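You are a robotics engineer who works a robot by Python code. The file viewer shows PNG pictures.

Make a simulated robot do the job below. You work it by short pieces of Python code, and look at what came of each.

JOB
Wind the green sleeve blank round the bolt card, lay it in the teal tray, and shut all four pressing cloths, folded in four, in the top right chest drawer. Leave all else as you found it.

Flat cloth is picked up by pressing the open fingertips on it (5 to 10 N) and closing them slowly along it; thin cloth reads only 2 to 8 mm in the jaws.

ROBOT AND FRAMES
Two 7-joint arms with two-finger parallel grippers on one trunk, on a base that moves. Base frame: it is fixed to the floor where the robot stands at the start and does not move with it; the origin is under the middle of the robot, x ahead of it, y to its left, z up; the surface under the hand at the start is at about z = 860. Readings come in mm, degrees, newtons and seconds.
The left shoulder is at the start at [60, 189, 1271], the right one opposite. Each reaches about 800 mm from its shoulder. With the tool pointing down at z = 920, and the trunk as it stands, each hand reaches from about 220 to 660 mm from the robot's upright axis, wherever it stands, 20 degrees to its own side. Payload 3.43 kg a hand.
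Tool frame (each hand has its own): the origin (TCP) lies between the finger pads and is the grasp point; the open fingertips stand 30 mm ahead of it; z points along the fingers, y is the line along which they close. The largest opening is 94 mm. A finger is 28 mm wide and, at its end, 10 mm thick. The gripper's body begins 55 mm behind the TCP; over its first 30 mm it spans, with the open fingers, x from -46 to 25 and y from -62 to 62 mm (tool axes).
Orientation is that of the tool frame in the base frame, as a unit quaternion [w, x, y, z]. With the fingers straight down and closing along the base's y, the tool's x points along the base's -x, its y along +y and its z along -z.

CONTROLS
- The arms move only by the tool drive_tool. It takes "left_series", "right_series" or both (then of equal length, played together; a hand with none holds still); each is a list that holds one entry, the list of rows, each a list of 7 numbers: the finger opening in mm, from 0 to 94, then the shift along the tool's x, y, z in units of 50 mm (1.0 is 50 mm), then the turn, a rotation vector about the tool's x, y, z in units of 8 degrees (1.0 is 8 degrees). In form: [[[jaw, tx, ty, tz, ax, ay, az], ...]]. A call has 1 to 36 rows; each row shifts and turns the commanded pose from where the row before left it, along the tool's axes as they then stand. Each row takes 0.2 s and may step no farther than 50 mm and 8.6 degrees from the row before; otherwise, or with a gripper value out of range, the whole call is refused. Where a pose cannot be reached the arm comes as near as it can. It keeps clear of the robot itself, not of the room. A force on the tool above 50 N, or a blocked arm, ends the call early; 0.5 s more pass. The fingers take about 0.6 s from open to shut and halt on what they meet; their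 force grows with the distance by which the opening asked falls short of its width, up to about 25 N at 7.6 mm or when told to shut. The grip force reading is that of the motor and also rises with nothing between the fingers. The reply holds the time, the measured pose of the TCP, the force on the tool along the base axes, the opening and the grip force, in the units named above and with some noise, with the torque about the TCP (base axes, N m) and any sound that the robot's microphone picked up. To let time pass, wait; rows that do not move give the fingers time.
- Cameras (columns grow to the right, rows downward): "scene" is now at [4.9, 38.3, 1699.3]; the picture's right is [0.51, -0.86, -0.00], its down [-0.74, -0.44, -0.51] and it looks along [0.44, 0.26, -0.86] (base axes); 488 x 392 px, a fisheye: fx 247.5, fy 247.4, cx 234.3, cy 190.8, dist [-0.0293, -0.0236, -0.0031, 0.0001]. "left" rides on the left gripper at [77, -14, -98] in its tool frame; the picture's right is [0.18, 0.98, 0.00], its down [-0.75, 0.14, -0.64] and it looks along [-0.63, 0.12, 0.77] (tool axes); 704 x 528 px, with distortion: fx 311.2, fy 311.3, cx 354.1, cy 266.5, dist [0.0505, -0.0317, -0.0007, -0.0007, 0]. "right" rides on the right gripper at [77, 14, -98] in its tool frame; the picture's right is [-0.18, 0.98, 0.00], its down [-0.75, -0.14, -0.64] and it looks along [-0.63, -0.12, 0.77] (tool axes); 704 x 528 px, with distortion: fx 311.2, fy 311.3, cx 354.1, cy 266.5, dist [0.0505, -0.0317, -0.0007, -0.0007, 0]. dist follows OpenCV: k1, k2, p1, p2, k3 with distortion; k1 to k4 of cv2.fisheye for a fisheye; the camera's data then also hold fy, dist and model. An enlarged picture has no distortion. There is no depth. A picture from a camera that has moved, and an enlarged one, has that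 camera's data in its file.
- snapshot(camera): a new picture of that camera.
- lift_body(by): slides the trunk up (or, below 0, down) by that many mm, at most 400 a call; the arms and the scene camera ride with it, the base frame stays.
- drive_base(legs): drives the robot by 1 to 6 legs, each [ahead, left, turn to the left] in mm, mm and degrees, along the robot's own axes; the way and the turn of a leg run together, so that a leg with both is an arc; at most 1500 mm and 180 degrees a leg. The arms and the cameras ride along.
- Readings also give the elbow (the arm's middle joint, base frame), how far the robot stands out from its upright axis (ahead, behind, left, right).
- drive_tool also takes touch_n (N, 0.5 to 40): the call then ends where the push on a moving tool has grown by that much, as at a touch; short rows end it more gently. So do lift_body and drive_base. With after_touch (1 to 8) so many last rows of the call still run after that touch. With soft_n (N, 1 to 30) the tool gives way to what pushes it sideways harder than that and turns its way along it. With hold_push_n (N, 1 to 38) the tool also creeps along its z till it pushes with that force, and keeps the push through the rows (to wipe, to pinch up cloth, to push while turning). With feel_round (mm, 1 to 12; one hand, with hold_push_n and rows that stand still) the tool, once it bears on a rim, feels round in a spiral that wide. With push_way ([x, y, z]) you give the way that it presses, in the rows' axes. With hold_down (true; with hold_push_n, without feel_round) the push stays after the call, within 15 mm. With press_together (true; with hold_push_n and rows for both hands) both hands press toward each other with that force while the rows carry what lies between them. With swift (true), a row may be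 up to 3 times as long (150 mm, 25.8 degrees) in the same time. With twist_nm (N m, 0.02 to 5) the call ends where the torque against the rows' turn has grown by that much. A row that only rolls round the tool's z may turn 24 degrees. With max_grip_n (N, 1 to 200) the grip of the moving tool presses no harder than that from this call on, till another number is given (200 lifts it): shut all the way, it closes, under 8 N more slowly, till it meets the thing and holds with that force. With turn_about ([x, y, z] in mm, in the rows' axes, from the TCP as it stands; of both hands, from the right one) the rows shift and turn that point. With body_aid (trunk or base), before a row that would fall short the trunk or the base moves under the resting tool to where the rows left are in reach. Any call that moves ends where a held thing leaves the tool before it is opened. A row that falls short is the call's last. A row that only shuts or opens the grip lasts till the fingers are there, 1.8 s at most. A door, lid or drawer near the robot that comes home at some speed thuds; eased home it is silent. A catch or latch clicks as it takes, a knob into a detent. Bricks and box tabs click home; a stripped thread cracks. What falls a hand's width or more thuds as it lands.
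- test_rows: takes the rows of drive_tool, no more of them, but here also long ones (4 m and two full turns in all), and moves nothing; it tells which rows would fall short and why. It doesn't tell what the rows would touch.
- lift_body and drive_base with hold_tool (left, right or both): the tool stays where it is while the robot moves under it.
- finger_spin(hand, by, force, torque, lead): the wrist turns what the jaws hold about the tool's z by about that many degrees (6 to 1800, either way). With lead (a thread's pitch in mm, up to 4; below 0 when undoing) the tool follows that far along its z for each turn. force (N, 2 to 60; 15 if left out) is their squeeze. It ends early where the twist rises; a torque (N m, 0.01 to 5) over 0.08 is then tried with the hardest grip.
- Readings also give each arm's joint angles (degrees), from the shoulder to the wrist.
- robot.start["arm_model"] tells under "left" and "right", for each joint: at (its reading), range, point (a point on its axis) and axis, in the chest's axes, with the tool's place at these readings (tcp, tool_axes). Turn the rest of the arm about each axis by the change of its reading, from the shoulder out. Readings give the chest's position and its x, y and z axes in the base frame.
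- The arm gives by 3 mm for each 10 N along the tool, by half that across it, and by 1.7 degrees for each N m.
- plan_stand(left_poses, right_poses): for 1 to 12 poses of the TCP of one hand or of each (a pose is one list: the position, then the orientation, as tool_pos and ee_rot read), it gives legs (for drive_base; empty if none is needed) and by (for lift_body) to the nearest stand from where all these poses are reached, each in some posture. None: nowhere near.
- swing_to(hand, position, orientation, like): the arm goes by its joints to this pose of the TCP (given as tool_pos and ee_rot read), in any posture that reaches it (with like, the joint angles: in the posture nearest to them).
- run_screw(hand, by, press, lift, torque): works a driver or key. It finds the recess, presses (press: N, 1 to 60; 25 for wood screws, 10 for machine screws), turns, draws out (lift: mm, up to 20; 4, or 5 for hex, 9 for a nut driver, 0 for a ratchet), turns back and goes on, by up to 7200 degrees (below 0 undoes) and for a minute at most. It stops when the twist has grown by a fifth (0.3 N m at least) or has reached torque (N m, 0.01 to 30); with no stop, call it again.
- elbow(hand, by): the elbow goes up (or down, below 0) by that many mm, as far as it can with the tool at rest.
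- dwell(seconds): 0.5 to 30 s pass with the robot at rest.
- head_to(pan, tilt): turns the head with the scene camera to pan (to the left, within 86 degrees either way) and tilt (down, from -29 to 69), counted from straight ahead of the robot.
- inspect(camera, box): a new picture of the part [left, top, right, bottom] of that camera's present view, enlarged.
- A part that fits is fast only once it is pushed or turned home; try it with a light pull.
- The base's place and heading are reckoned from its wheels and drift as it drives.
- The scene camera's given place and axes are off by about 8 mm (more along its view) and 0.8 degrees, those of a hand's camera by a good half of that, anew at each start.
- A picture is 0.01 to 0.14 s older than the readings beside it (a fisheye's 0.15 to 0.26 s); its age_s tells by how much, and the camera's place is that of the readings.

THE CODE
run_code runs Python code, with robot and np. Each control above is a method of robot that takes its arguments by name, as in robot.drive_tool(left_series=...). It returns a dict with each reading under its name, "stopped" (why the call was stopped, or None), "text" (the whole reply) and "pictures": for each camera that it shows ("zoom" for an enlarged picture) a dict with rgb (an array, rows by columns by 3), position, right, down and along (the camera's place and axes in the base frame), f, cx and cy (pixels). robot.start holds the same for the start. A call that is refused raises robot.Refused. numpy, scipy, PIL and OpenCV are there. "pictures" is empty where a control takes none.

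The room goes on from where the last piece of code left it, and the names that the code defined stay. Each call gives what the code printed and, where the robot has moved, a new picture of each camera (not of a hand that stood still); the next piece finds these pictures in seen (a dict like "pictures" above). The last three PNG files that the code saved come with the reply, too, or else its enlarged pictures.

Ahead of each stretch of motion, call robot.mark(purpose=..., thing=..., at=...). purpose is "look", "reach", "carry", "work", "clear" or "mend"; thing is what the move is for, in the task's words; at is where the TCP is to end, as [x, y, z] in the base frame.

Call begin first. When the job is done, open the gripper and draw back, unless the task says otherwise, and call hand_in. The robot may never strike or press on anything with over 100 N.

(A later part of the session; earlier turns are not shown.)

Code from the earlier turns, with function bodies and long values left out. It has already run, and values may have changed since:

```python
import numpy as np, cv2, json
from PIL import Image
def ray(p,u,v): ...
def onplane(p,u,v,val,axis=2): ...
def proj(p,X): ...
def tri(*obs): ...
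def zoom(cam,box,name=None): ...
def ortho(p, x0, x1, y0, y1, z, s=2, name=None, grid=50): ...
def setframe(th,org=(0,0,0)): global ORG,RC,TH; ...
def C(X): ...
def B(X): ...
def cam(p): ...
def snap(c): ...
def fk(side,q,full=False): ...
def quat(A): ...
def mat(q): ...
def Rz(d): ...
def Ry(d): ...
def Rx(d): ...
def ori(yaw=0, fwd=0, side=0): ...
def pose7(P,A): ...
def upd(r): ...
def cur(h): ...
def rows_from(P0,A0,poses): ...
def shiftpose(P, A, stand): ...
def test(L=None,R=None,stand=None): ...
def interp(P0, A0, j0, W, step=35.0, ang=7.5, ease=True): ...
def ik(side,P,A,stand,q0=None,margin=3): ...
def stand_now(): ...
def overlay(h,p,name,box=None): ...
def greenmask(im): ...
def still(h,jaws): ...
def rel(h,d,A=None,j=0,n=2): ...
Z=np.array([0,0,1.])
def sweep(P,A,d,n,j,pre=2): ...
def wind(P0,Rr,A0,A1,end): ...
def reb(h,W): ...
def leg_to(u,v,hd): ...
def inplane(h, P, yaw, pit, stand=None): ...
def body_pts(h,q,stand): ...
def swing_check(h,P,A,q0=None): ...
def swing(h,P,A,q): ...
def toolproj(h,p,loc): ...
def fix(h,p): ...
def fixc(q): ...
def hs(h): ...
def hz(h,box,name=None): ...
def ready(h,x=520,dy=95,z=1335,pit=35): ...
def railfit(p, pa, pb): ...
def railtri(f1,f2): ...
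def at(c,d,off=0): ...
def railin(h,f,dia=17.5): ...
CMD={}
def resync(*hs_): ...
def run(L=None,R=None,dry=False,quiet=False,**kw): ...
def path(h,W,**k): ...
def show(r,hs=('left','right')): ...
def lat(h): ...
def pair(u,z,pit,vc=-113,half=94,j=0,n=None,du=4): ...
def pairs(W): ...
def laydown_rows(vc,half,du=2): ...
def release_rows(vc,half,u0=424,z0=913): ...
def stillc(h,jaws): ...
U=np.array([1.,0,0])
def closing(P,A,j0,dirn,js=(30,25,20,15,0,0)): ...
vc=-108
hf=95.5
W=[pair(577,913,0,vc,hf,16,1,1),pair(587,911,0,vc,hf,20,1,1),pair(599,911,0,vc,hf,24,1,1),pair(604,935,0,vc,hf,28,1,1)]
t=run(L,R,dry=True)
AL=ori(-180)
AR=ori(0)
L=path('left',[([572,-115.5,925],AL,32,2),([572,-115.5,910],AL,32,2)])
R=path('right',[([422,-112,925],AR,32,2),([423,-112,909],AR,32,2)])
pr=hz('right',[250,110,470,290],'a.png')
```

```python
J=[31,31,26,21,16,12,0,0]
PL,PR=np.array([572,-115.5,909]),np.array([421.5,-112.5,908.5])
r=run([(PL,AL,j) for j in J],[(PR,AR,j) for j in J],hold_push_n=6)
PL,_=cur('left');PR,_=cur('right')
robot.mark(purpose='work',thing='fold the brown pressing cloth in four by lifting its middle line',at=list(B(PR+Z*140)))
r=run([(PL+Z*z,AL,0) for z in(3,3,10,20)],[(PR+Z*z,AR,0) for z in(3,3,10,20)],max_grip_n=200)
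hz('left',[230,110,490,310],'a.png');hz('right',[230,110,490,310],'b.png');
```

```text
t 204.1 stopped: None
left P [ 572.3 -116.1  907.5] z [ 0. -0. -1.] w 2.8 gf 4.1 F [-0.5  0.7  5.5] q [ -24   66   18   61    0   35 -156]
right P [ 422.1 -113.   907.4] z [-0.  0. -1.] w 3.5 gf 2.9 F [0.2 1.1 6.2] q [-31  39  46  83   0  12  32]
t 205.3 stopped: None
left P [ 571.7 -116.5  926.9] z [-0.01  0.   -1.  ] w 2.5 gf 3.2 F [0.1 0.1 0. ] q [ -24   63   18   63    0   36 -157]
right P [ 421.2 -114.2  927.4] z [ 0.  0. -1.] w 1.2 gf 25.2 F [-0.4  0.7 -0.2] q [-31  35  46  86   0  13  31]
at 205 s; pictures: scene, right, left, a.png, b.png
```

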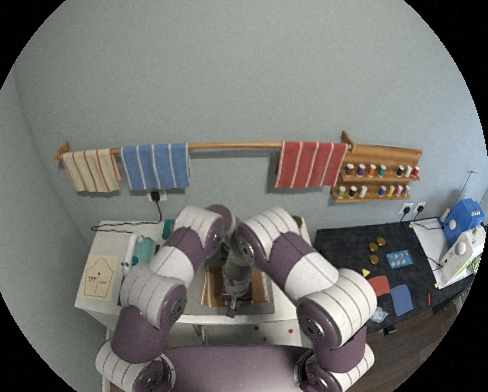

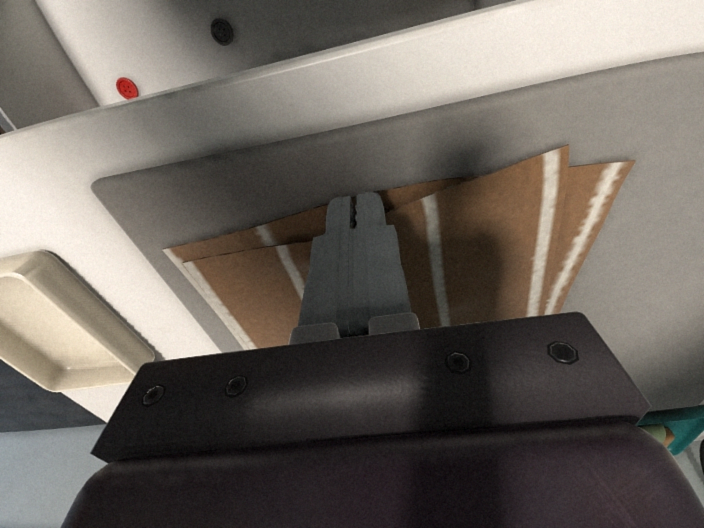

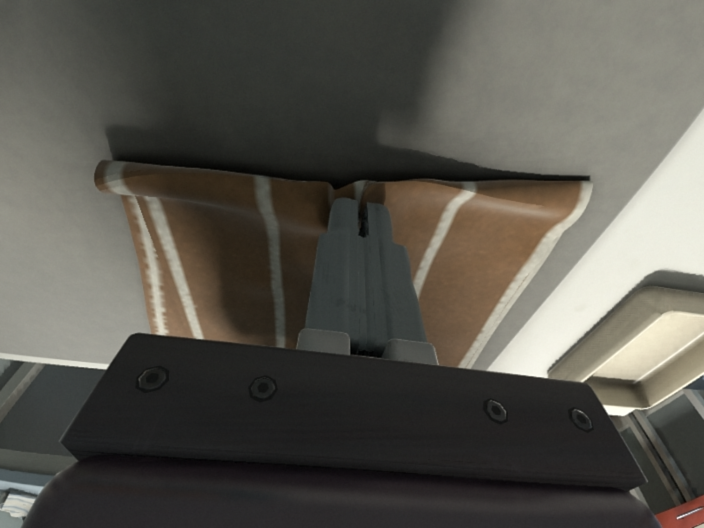

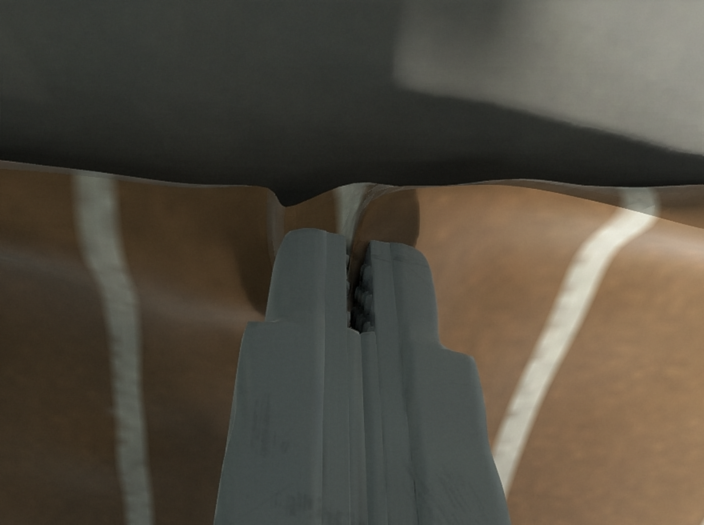

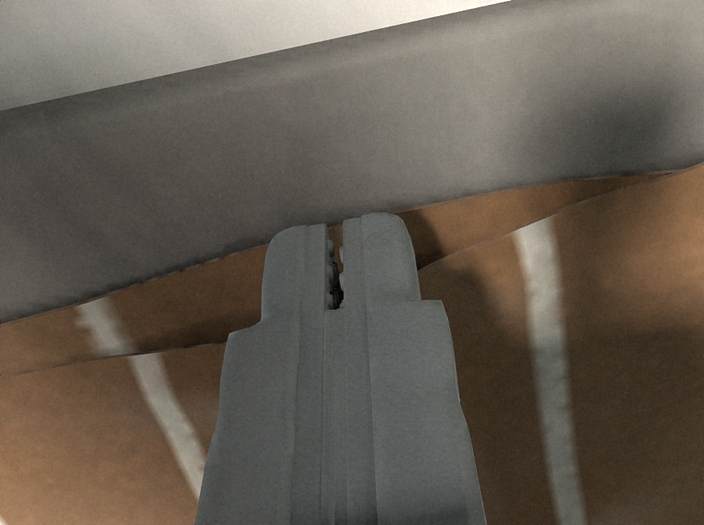

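```python
pr=hs('right');pl=hs('left')
Image.fromarray(np.vstack([ortho(pl,500,620,-260,40,879,3,None,10),ortho(pr,380,500,-260,40,877,3,None,10)])).save('a.png')
zoom('scene',[195,265,285,325],'b.png');hz('right',[315,170,405,240],'c.png');
```

```text
at 205 s; pictures: a.png, b.png, c.png
```

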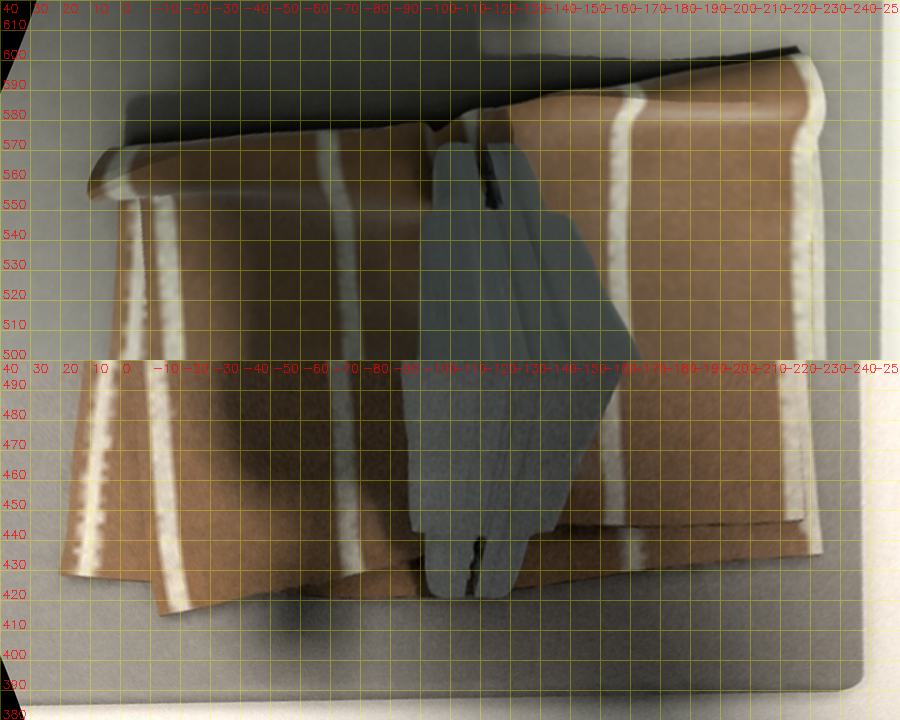

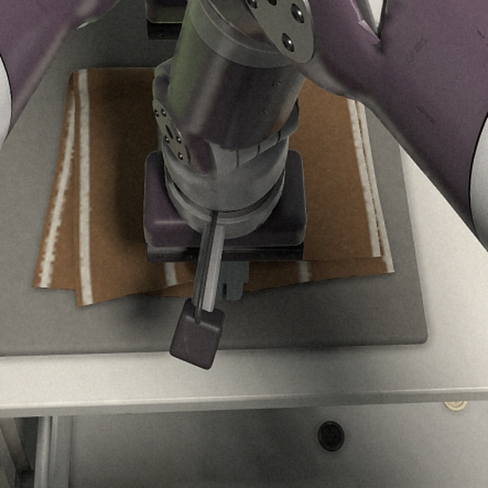

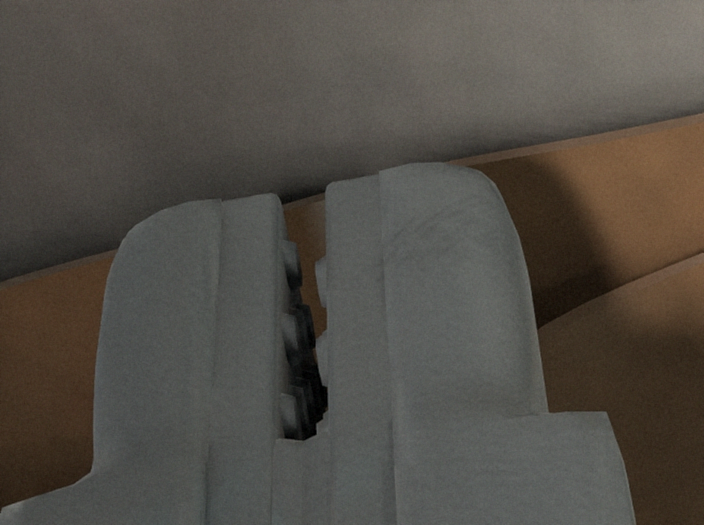

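```python
robot.mark(purpose='mend',thing='lower hem of the brown pressing cloth, missed by the pinch',at=list(B([420,-112,907])))
P,A=cur('right')
r=run(R=[(P,AR,20),(P-U*4,AR,40)])
pr=hz('right',[250,110,470,310],'a.png');ortho(hs('right'),380,500,-260,40,877,3,'b.png',10);
```

```text
t 206.3 stopped: None
right P [ 416.4 -114.1  926.9] z [-0.  0. -1.] w 40.2 gf 0.1 F [-0.3  0.3 -0.5] q [-32  35  46  86   0  13  32]
at 206 s; pictures: scene, right, a.png, b.png
```

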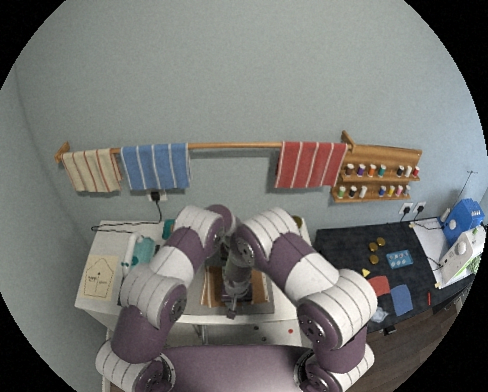

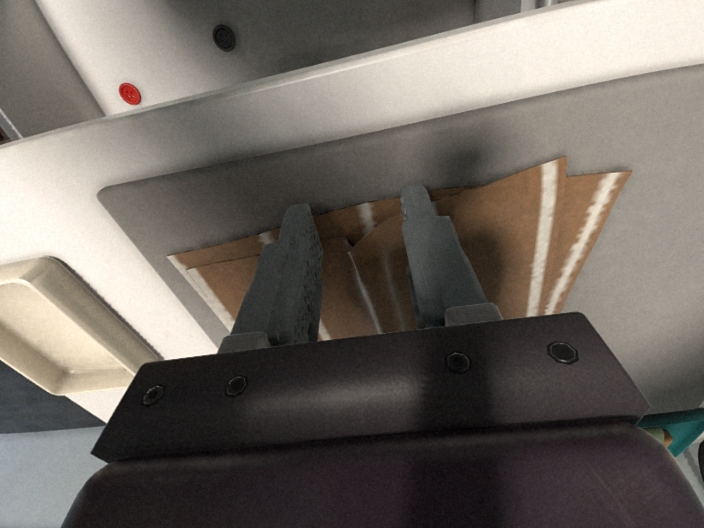

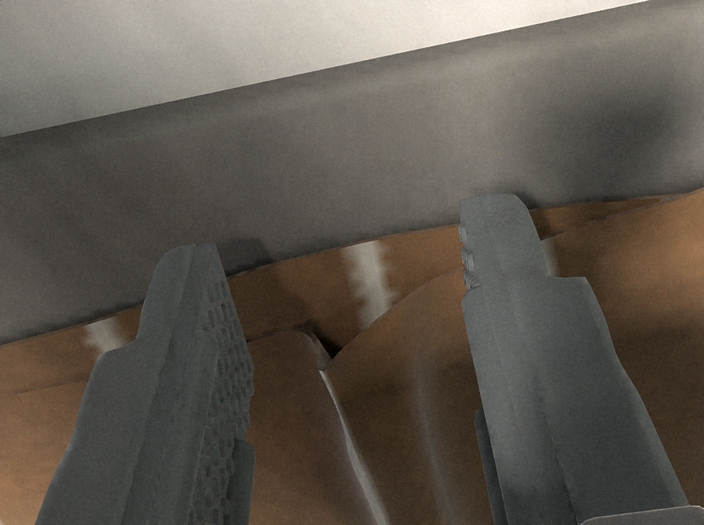

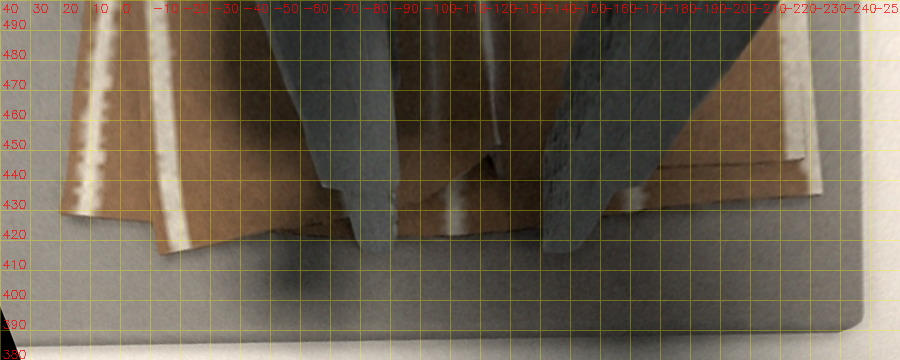

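```python
AR=ori(8);PR=np.array([417.8,-112,908.5])
r=run(R=path('right',[(PR+Z*6,AR,31,2),(PR,AR,31,1)]),quiet=True)
J=[31,31,26,21,16,12,0,0]
r=run(R=[(PR,AR,j) for j in J],hold_push_n=7)
hz('right',[250,110,470,310],'a.png');ortho(hs('right'),380,500,-260,40,877,3,'b.png',10);
```

```text
t 209.4 stopped: None
right P [ 418.1 -110.8  907.3] z [ 0.  0. -1.] w 1.8 gf 25.1 F [-0.5  2.8  7. ] q [-32  39  46  84   0  11  23]
at 209 s; pictures: scene, right, a.png, b.png
```

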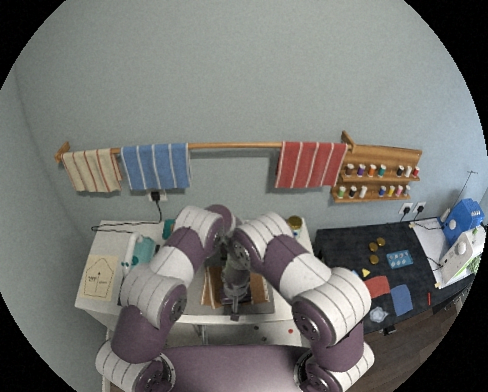

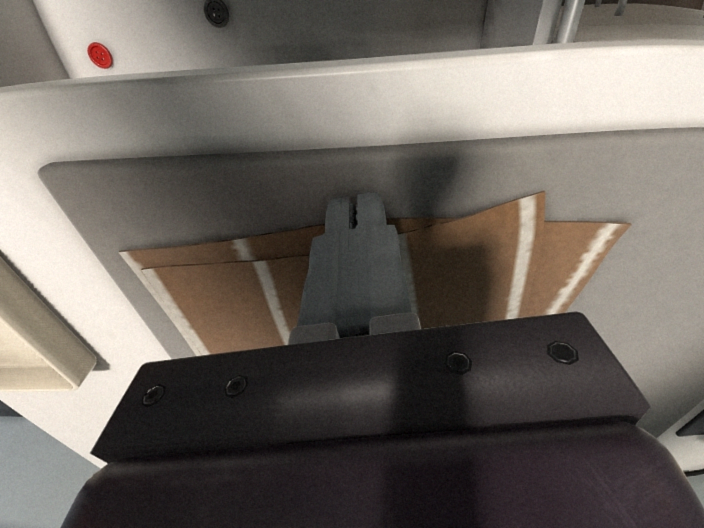

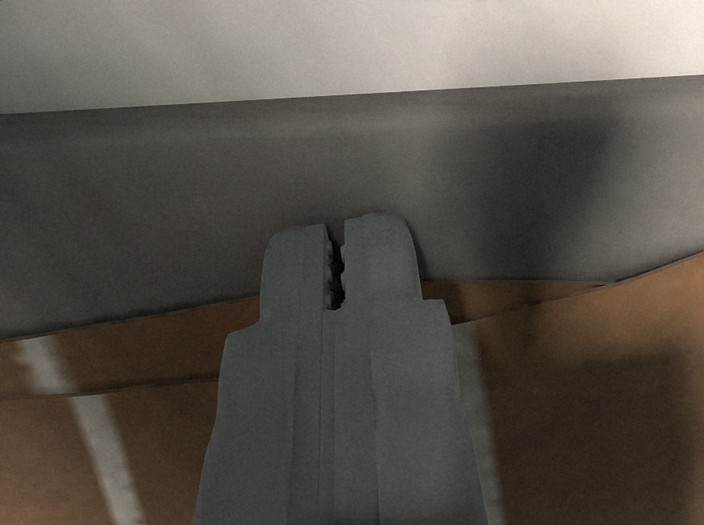

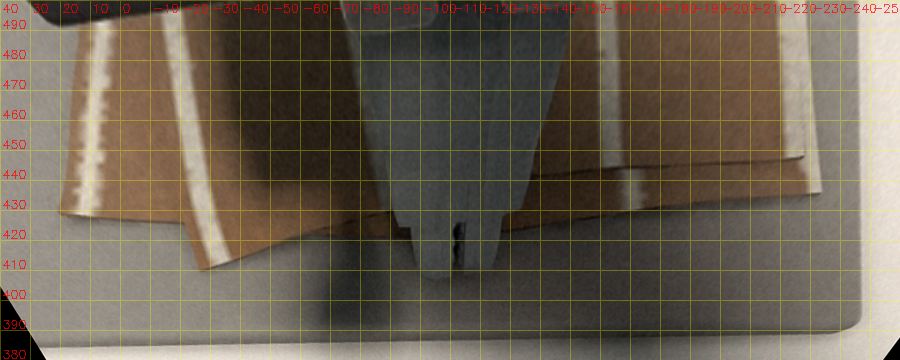

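```python
P,A=cur('right');resync('right')
R=path('right',[(P+Z*3,AR,24,1),(P+Z*14-U*4,AR,24,1),([417,-146,921],AR,22,2),([419,-147,908],AR,22,2)])
r=run(R=R,quiet=True)
r=run(R=[(np.array([419,-147,908.]),AR,22)]*3,hold_push_n=8,hold_down=True)
PL,_=cur('left')
r=run(L=[(PL+U*d-Z*z,AL,0) for d,z in((3,3),(7,6),(11,8),(15,9))])
pr=hs('right');pl=hs('left')
Image.fromarray(np.vstack([ortho(pl,500,620,-260,40,879,3,None,10),ortho(pr,380,500,-260,40,877,3,None,10)])).save('a.png')
```

```text
t 211.8 stopped: None
right P [ 418.6 -148.   906.5] z [-0. -0. -1.] w 20.5 gf 0.0 F [-3.  -2.3  9.6] q [-27  37  48  86  -1   9  20]
t 212.9 stopped: None
left P [ 586.7 -116.6  917.1] z [-0.01  0.   -1.  ] w 2.5 gf 3.1 F [-0.1  0.1  0.2] q [ -23   68   15   58    0   39 -157]
at 213 s; pictures: scene, right, left, a.png
```

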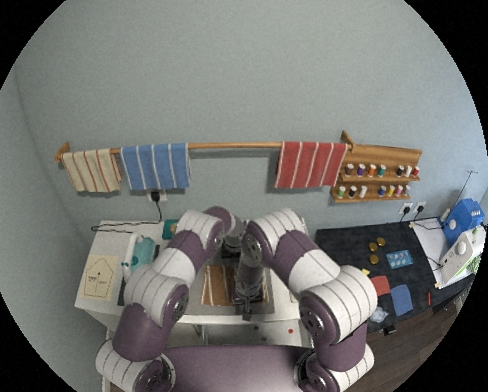

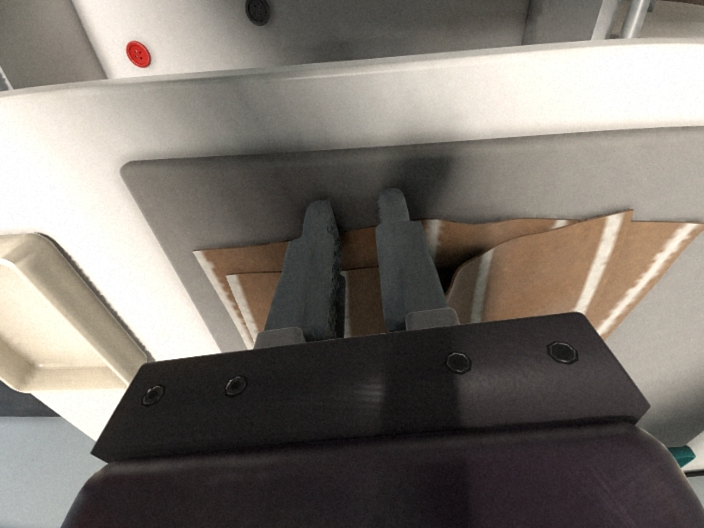

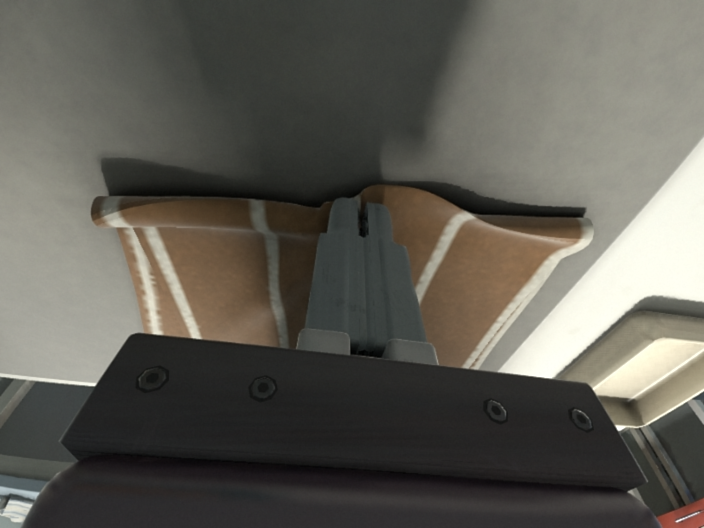

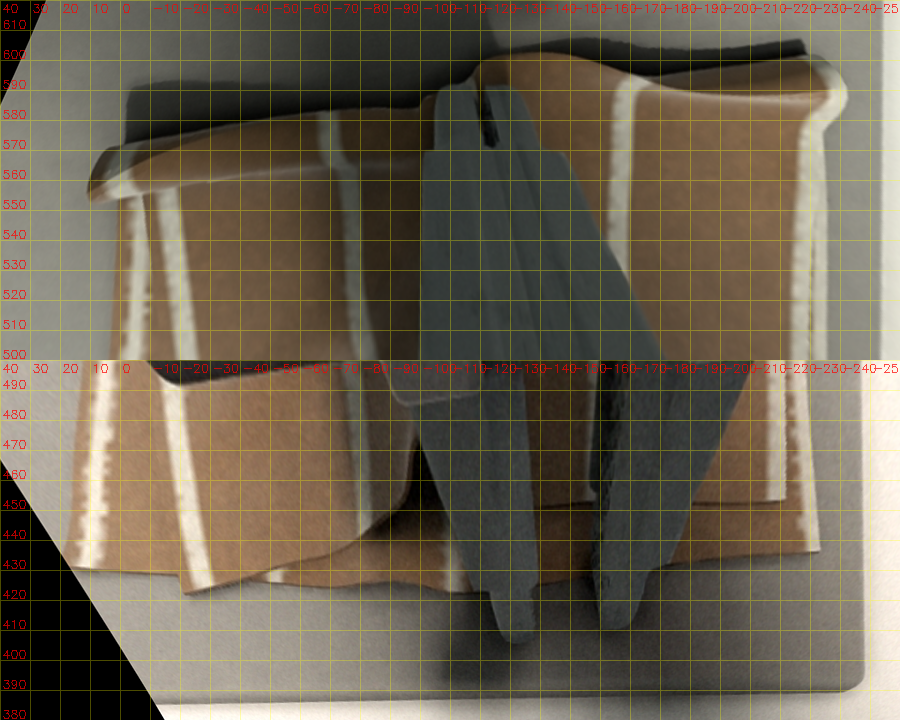

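```python
P,A=cur('right');resync('right')
AR=ori(2);PR=np.array([424,-110,908.5])
r=run(R=path('right',[(P+Z*12,ori(8),24,1),([420,-112,920],AR,31,2),(PR,AR,31,2)]),quiet=True)
J=[31,31,26,21,16,12,0,0]
r=run(R=[(PR,AR,j) for j in J],hold_push_n=7)
hz('right',[250,110,470,310],'a.png');ortho(hs('right'),380,500,-260,40,877,3,'b.png',10);
```

```text
t 221.9 stopped: None
right P [ 424.8 -107.9  906.9] z [ 0.01  0.01 -1.  ] w 1.8 gf 0.9 F [-0.   1.2  7.1] q [-32  40  46  83   0  12  30]
at 222 s; pictures: scene, right, a.png, b.png
```

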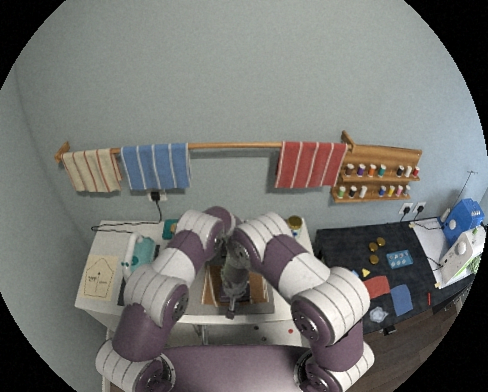

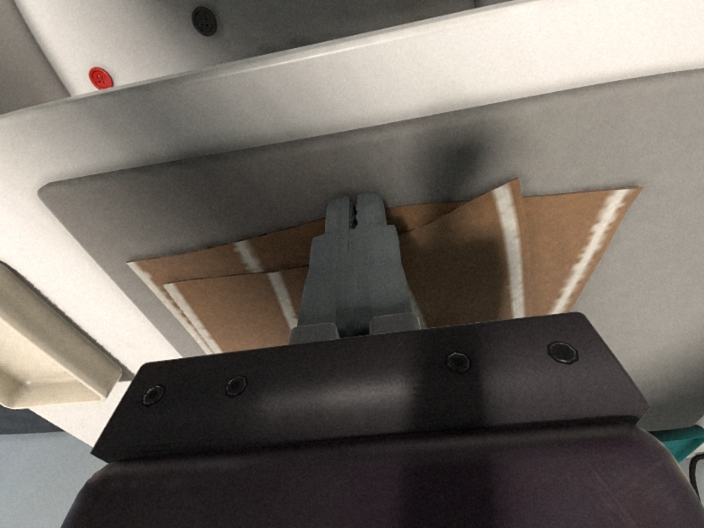

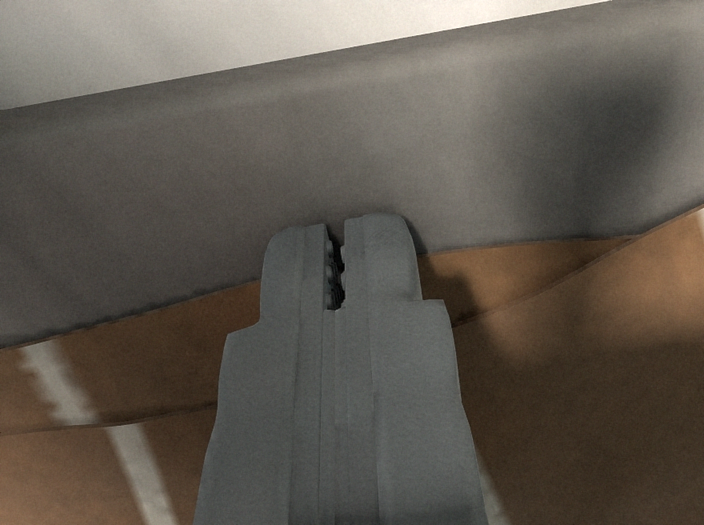

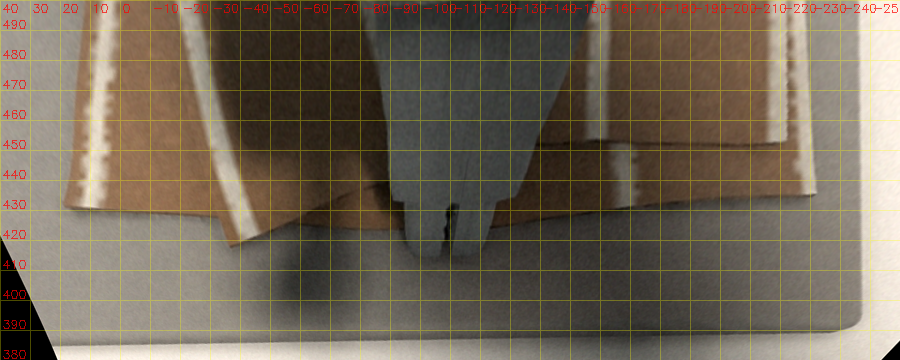

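```python
robot.mark(purpose='mend',thing='brown pressing cloth: take both layers at its right edge',at=list(B([460,-220,907])))
resync();PL,_=cur('left');PR,_=cur('right')
L=path('left',[(PL+Z*0,AL,20,1),(PL+Z*4,AL,34,1),(PL+Z*40,AL,36,2),([575,-205,975],AL,40,4)])
R=path('right',[(PR+Z*4,AR,16,1),(PR+Z*8-U*6,AR,26,1),(PR+Z*42-U*6,AR,34,2),([445,-205,975],ori(0),40,4)])
t=run(L,R,dry=True)
if 'short' not in t:
    r=run(L,R)
    pr=hs('right');pl=hs('left')
    Image.fromarray(np.hstack([ortho(pl,390,620,-270,40,879,1.9,None,20),ortho(pr,390,620,-270,40,878,1.9,None,20)])).save('a.png')
    zoom('scene',[185,245,285,325],'b.png')
```

```text
8 rows: every row is in reach
t 224.5 stopped: None
left P [ 575.  -206.3  975. ] z [ 0.  0. -1.] w 40.5 gf 0.1 F [-0.1  0.1  0.1] q [ -32   67   11   54    0   49 -147]
right P [ 445.  -206.8  972.9] z [-0.01 -0.   -1.  ] w 39.8 gf 0.0 F [-0.3  0.7 -0.2] q [-16  26  45  94   0  16  16]
at 224 s; pictures: scene, right, left, a.png, b.png
```

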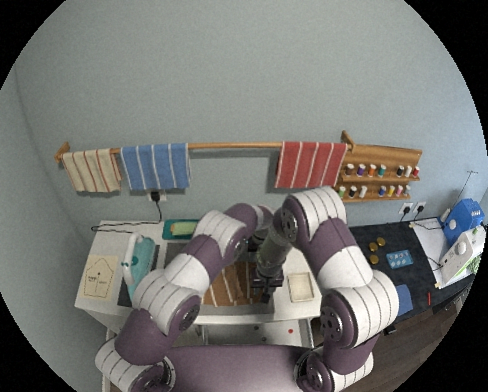

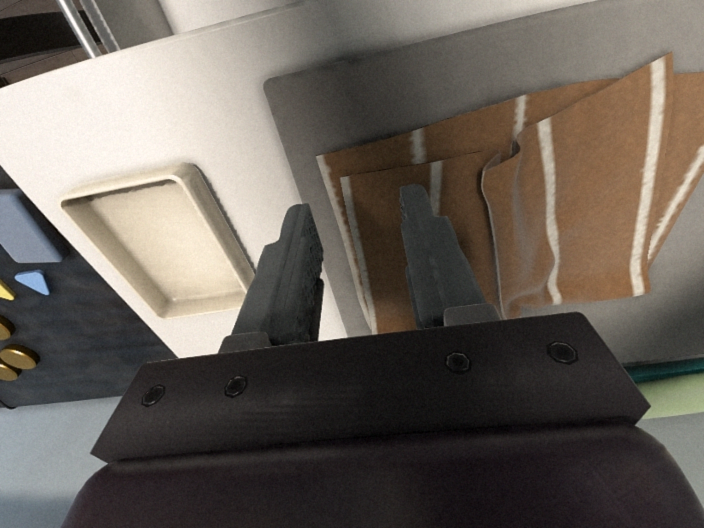

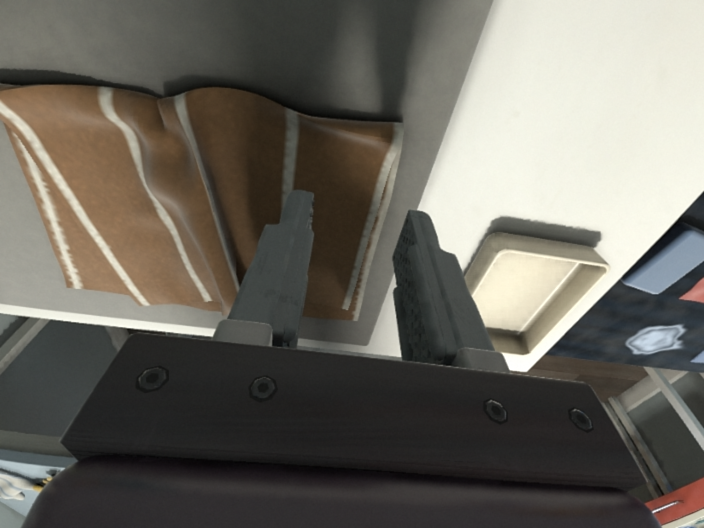

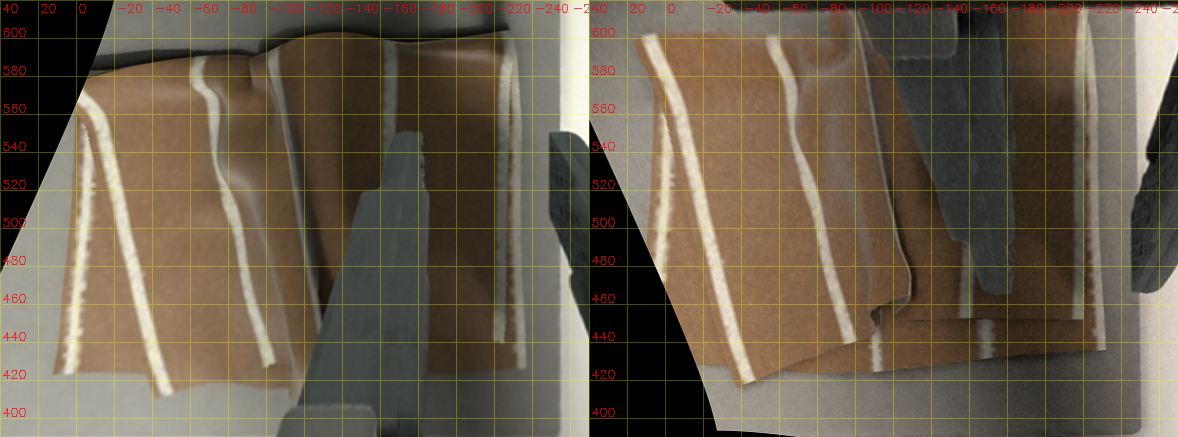

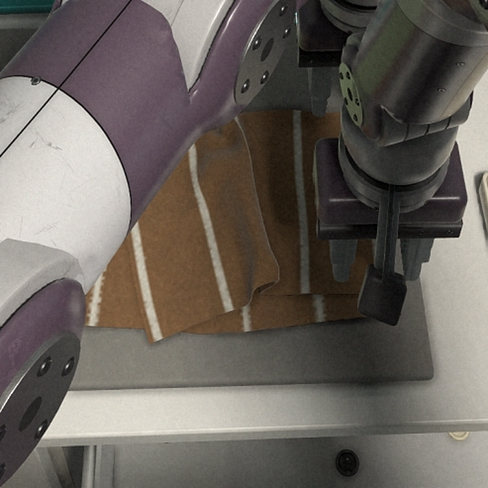

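```python
V=np.array([0,1.,0]);ZM=882
AL=ori(-180,0,4);AR=ori(0,0,4)
PL=np.array([586,-219.5,910.]);PR=np.array([463,-217,910.])
L=path('left',[(PL+Z*12,AL,32,3),(PL,AL,32,2)]);R=path('right',[(PR+Z*12,AR,36,3),(PR,AR,36,2)])
t=run(L,R,dry=True)
if 'short' not in t:
    r=run(L,R)
    hz('left',[250,110,470,310],'a.png');hz('right',[250,110,470,310],'b.png')
```

```text
5 rows: left hand would fall short: row 3 (row 3: joint 6 at its end (1 is at the shoulder); short by 7.0 mm and 1.0 degrees; no clear posture reaches the last pose from here; it does with the base 0.0 mm ahead and -100.0 to the left; it does with the tool turned by [-16.0, -25.0, -2.0] degrees about the base axes; with body_aid the robot looks for a place from which the rows are in reach)
at 224 s; pictures: scene
```

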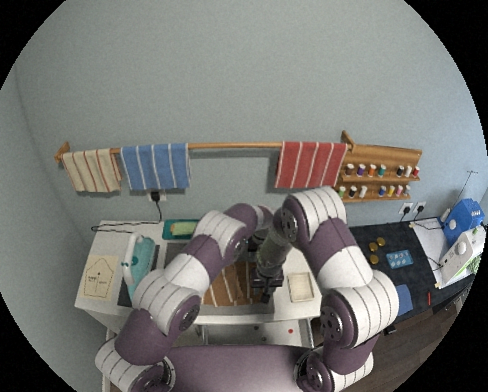

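```python
AL=ori(-180,2,1.5)
PL=np.array([583,-218.5,910.])
L=path('left',[(PL+Z*12,AL,32,3),(PL,AL,32,2)]);R=path('right',[(PR+Z*12,AR,36,3),(PR,AR,36,2)])
t=run(L,R,dry=True)
if 'short' not in t:
    r=run(L,R)
    hz('left',[250,110,470,310],'a.png');hz('right',[250,110,470,310],'b.png')
```

```text
5 rows: every row is in reach
t 226.6 stopped: None
left P [ 584.4 -218.8  909.5] z [ 0.03  0.03 -1.  ] w 31.5 gf 0.0 F [0.  0.1 0.6] q [ -34   82    6   41   -3   50 -144]
right P [ 462.5 -216.4  910. ] z [ 0.    0.07 -1.  ] w 36.8 gf 0.0 F [-0.   0.3 -0.1] q [-11  36  50  82  18  12  -7]
at 227 s; pictures: scene, right, left, a.png, b.png
```

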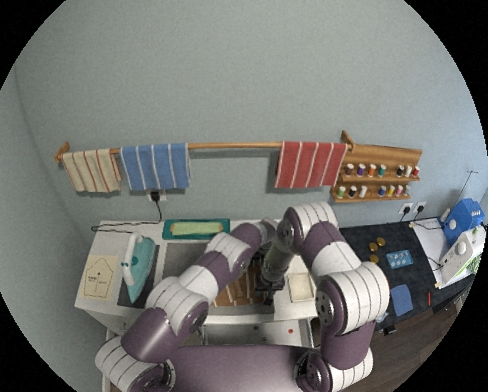

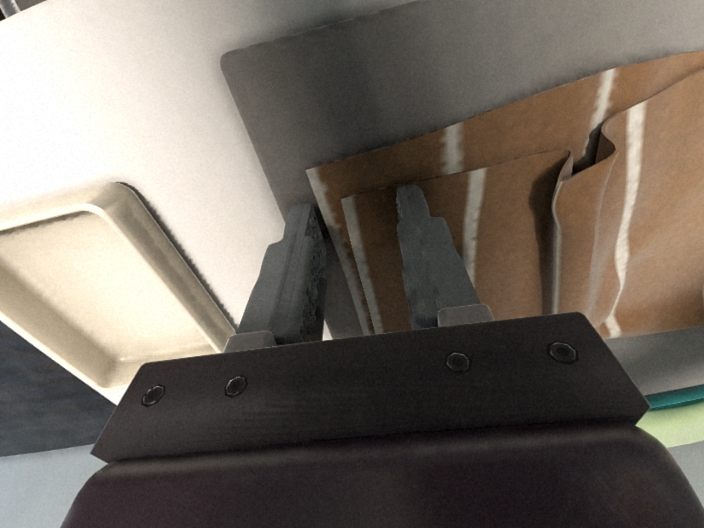

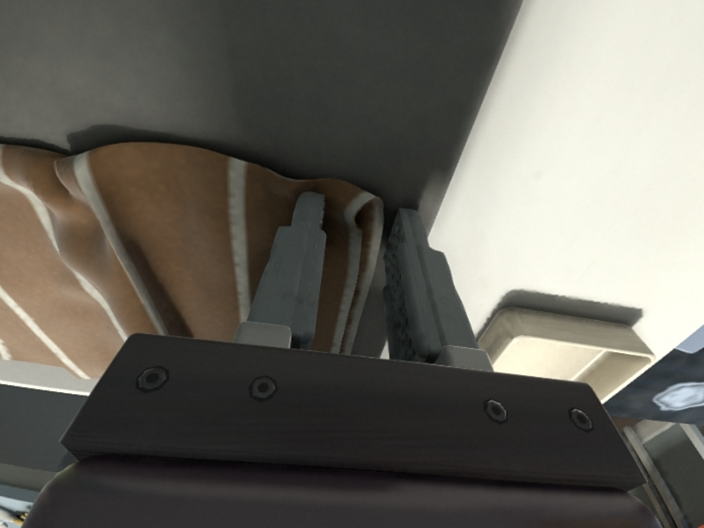

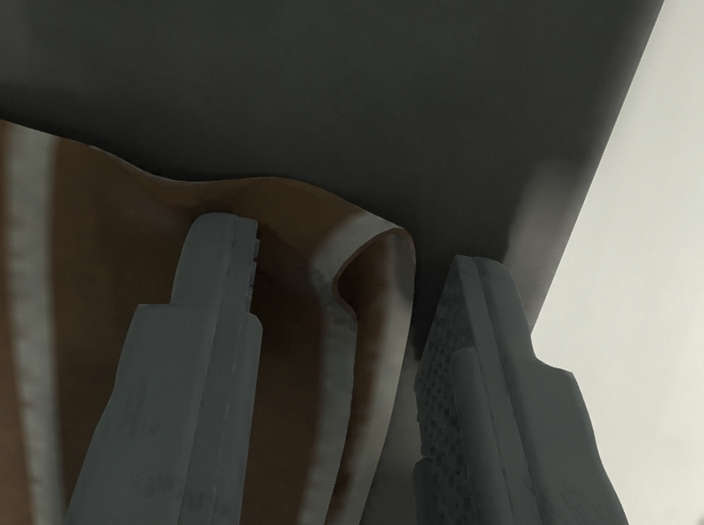

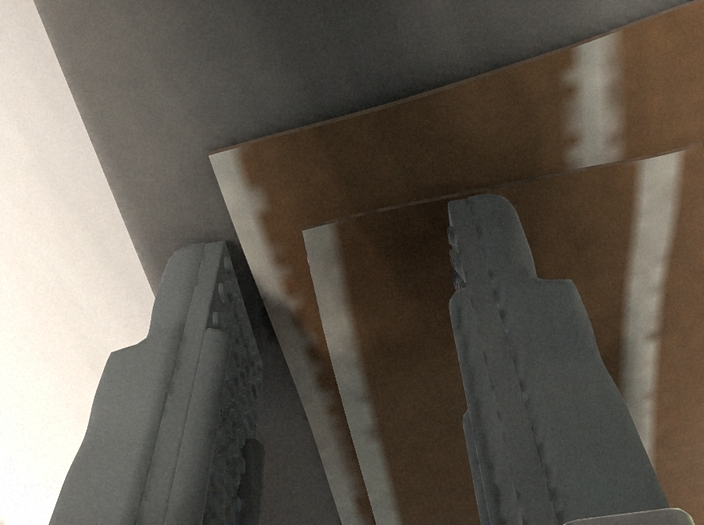

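```python
r=run([(PL,AL,32)]*3,[(PR,AR,36)]*3,hold_push_n=5)
def sweepclose(h,j0,shift,sink=0.6,js=(28,24,20,16,12,0,0)):
    P,A=CMD[h];return [(P+shift*min(1,(j0-j)/(j0-6))-Z*sink*min(1,(j0-j)/(j0-6)),A,j) for j in js]
r=run(sweepclose('left',32,V*11,0.3,(32,28,24,20,16,12,0,0)),sweepclose('right',36,V*8,0.8,(32,28,24,20,16,12,0,0)))
hz('left',[250,110,470,310],'a.png');hz('right',[250,110,470,310],'b.png');
```

```text
t 227.8 stopped: None
left P [ 583.7 -218.6  907.2] z [ 0.03  0.03 -1.  ] w 31.5 gf 0.4 F [-0.9  0.3  4.7] q [ -34   82    6   40   -4   50 -143]
right P [ 462.2 -216.2  906.4] z [ 0.    0.06 -1.  ] w 34.0 gf 0.6 F [-0.3 -1.6  4.8] q [-11  37  50  81  18  12  -6]
t 229.6 stopped: None
left P [ 584.  -210.1  907.5] z [ 0.03  0.03 -1.  ] w 8.2 gf 19.3 F [-0.6 -2.6  5.7] q [ -33   80    8   43   -3   48 -145]
right P [ 462.7 -209.2  906.8] z [ 0.01  0.08 -1.  ] w 3.5 gf 6.7 F [-0.1 -3.5  7.9] q [-12  37  50  81  20  12  -8]
at 230 s; pictures: scene, right, left, a.png, b.png
```

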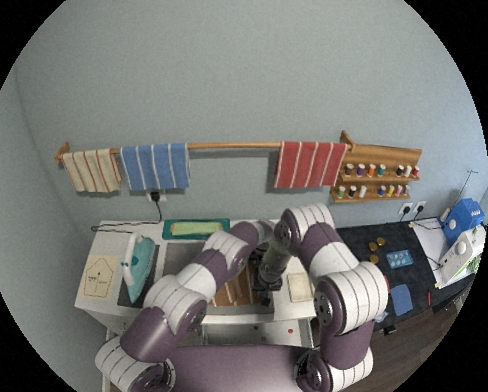

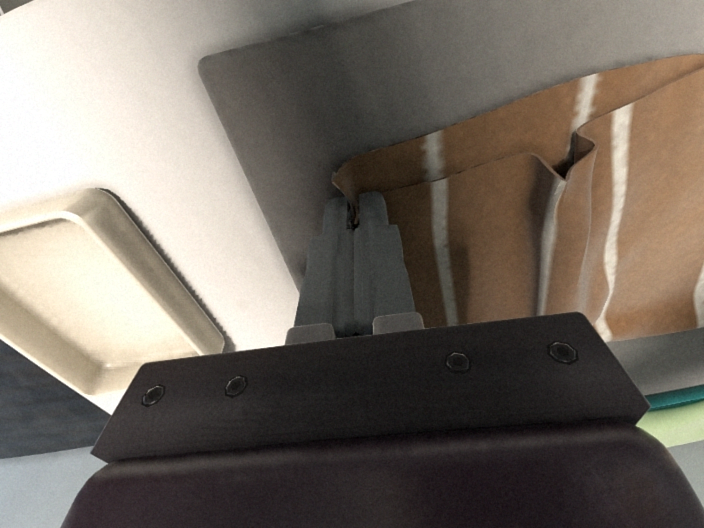

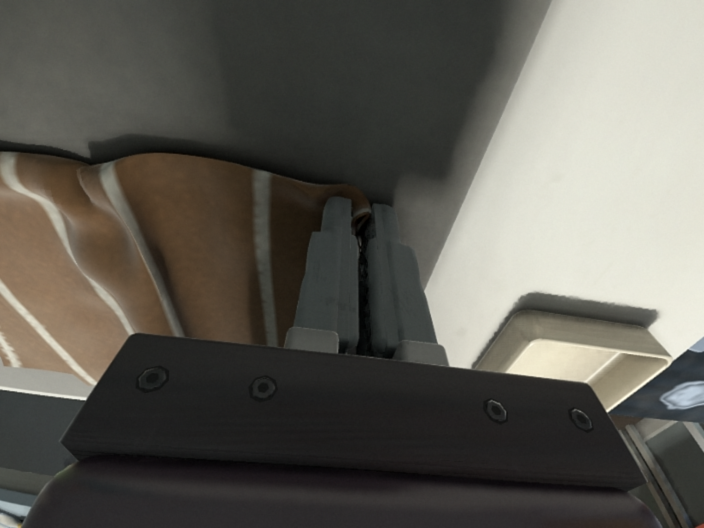

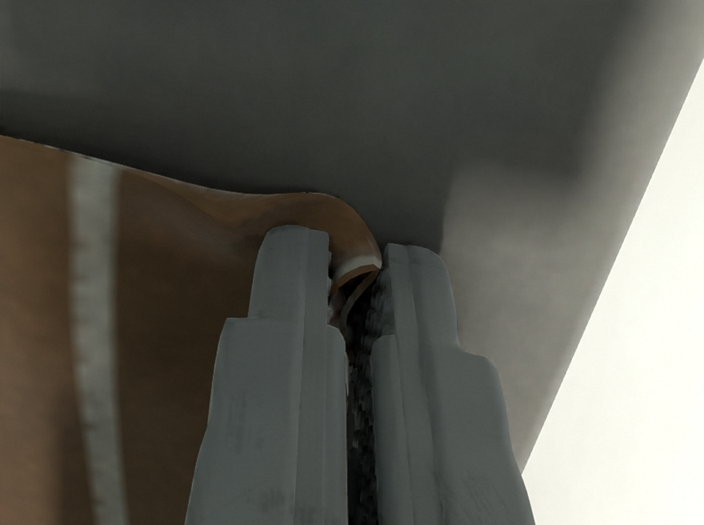

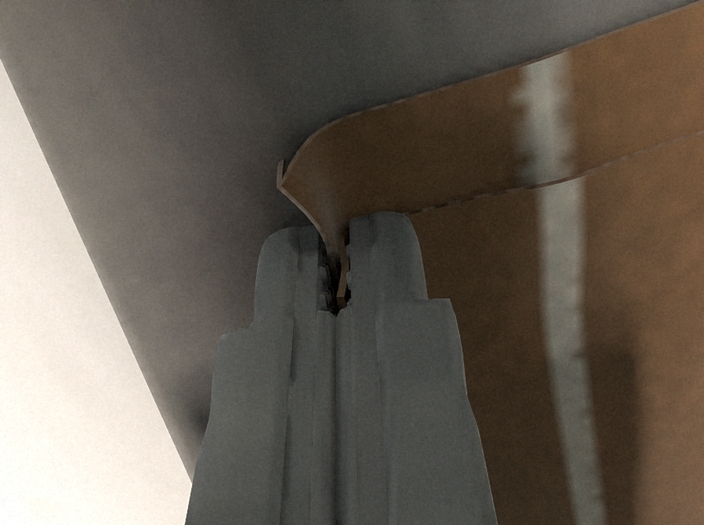

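```python
robot.mark(purpose='work',thing='fold the brown pressing cloth in four',at=list(B([440,-171,915])))
def pair2(c,z,ang,half,j=0,pit=0,side=0):
    # c: middle (u,v); ang 0: left hand far, 90: left hand on the left
    d=np.array([np.cos(np.radians(ang)),np.sin(np.radians(ang)),0]);c=np.array([c[0],c[1],z],float)
    return (c+d*half,ori(-180+ang,pit,side),j),(c-d*half,ori(ang,pit,side),j)
def pairs2(W,ns=None):
    if ns: return path('left',[w[0]+(n,) for w,n in zip(W,ns)]),path('right',[w[1]+(n,) for w,n in zip(W,ns)])
    return [w[0] for w in W],[w[1] for w in W]
resync();PL,AL=cur('left');PR,AR=cur('right')
r=run([(PL+Z*4,AL,0)]*2,[(PR+Z*4,AR,0)]*2,max_grip_n=200)
HF=60.5
W=[pair2((521,-200),945,0,HF,pit=1),pair2((510,-180),1000,10,HF),pair2((495,-155),1060,30,HF),pair2((475,-130),1115,52,HF),pair2((455,-115),1150,72,HF),pair2((430,-110),1160,90,HF)]
L,R=pairs2(W,[2,3,3,3,3,3])
t=run(L,R,dry=True)
if 'short' not in t:
    r=run(L,R)
    zoom('scene',[180,215,300,325],'a.png')
```

```text
t 230.2 stopped: None
left P [ 584.2 -207.2  908. ] z [ 0.03  0.03 -1.  ] w 8.5 gf 19.4 F [-0.5 -0.3  0.6] q [ -33   79    8   44   -3   48 -145]
right P [ 463.1 -207.4  907.7] z [ 0.01  0.07 -1.  ] w 3.5 gf 6.8 F [ 0.6 -0.  -0.5] q [-12  36  50  81  20  12  -7]
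17 rows: every row is in reach
t 234.7 stopped: None
left P [ 427.   -50.7 1160.1] z [ 0. -0. -1.] w 3.0 gf 5.6 F [ 0.1  0.2 -0.1] q [-24   6  24 109   0  41 -66]
right P [ 430.3 -169.2 1160.6] z [-0.   -0.01 -1.  ] w 3.5 gf 6.4 F [ 0.   0.6 -0.4] q [-23   4  28 106   0  43 -67]
at 236 s; pictures: scene, right, left, a.png
```

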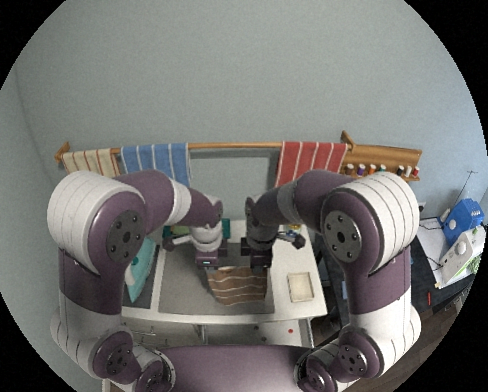

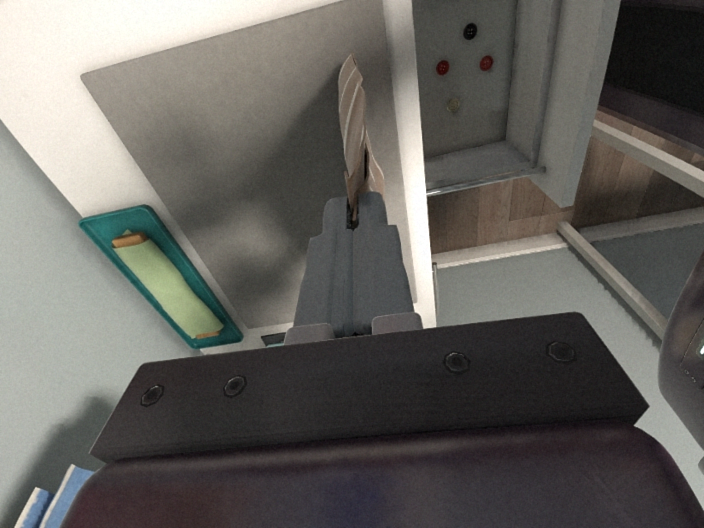

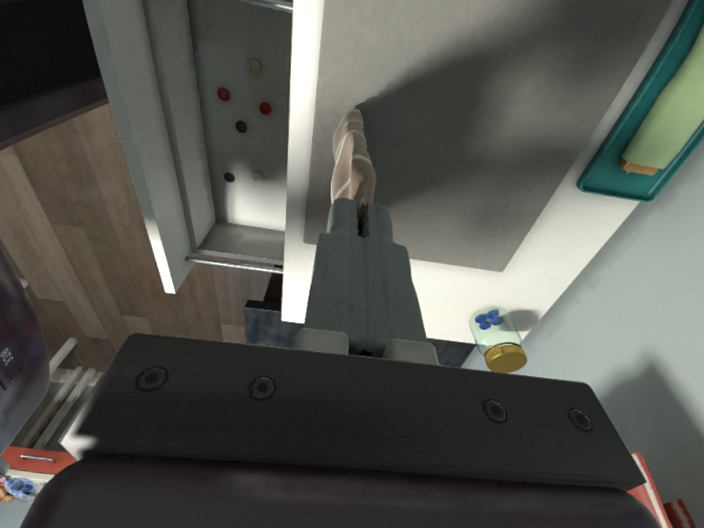

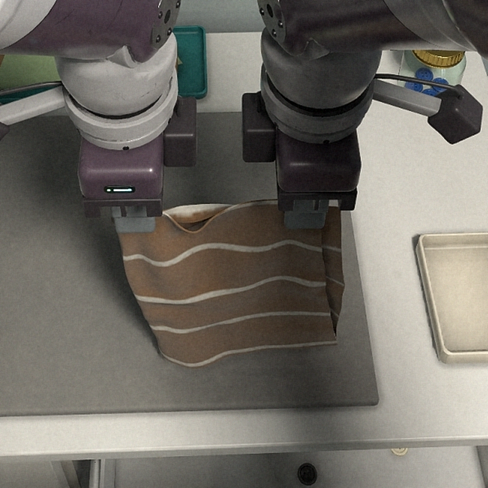

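```python
HF=62.5
W=[pair2((428,-110),1140,90,HF),pair2((447,-110),1116,90,HF),pair2((500,-110),1068,90,HF),pair2((555,-110),1022,90,HF),pair2((592,-110),1005,90,HF)]
L,R=pairs2(W,[2,2,3,3,2])
t=run(L,R,dry=True)
if 'short' not in t:
    r=run(L,R)
    pr=hs('right');pl=hs('left')
    Image.fromarray(np.hstack([ortho(pl,390,620,-240,20,882,1.9,None,20),ortho(pr,390,620,-240,20,882,1.9,None,20)])).save('a.png')
    zs=cam(zoom('scene',[185,235,285,325],'b.png'))
```

```text
12 rows: every row is in reach
t 239.6 stopped: None
left P [ 592.8  -47.5 1005.1] z [ 0.  0. -1.] w 3.0 gf 6.0 F [ 0.3 -1.7  0.2] q [-15  50  20  70   0  41 -74]
right P [ 592.  -173.5 1004.6] z [-0.   -0.01 -1.  ] w 3.5 gf 6.9 F [ 0.   1.9 -0.9] q [-15  48  23  67   0  42 -74]
at 240 s; pictures: scene, right, left, a.png, b.png
```

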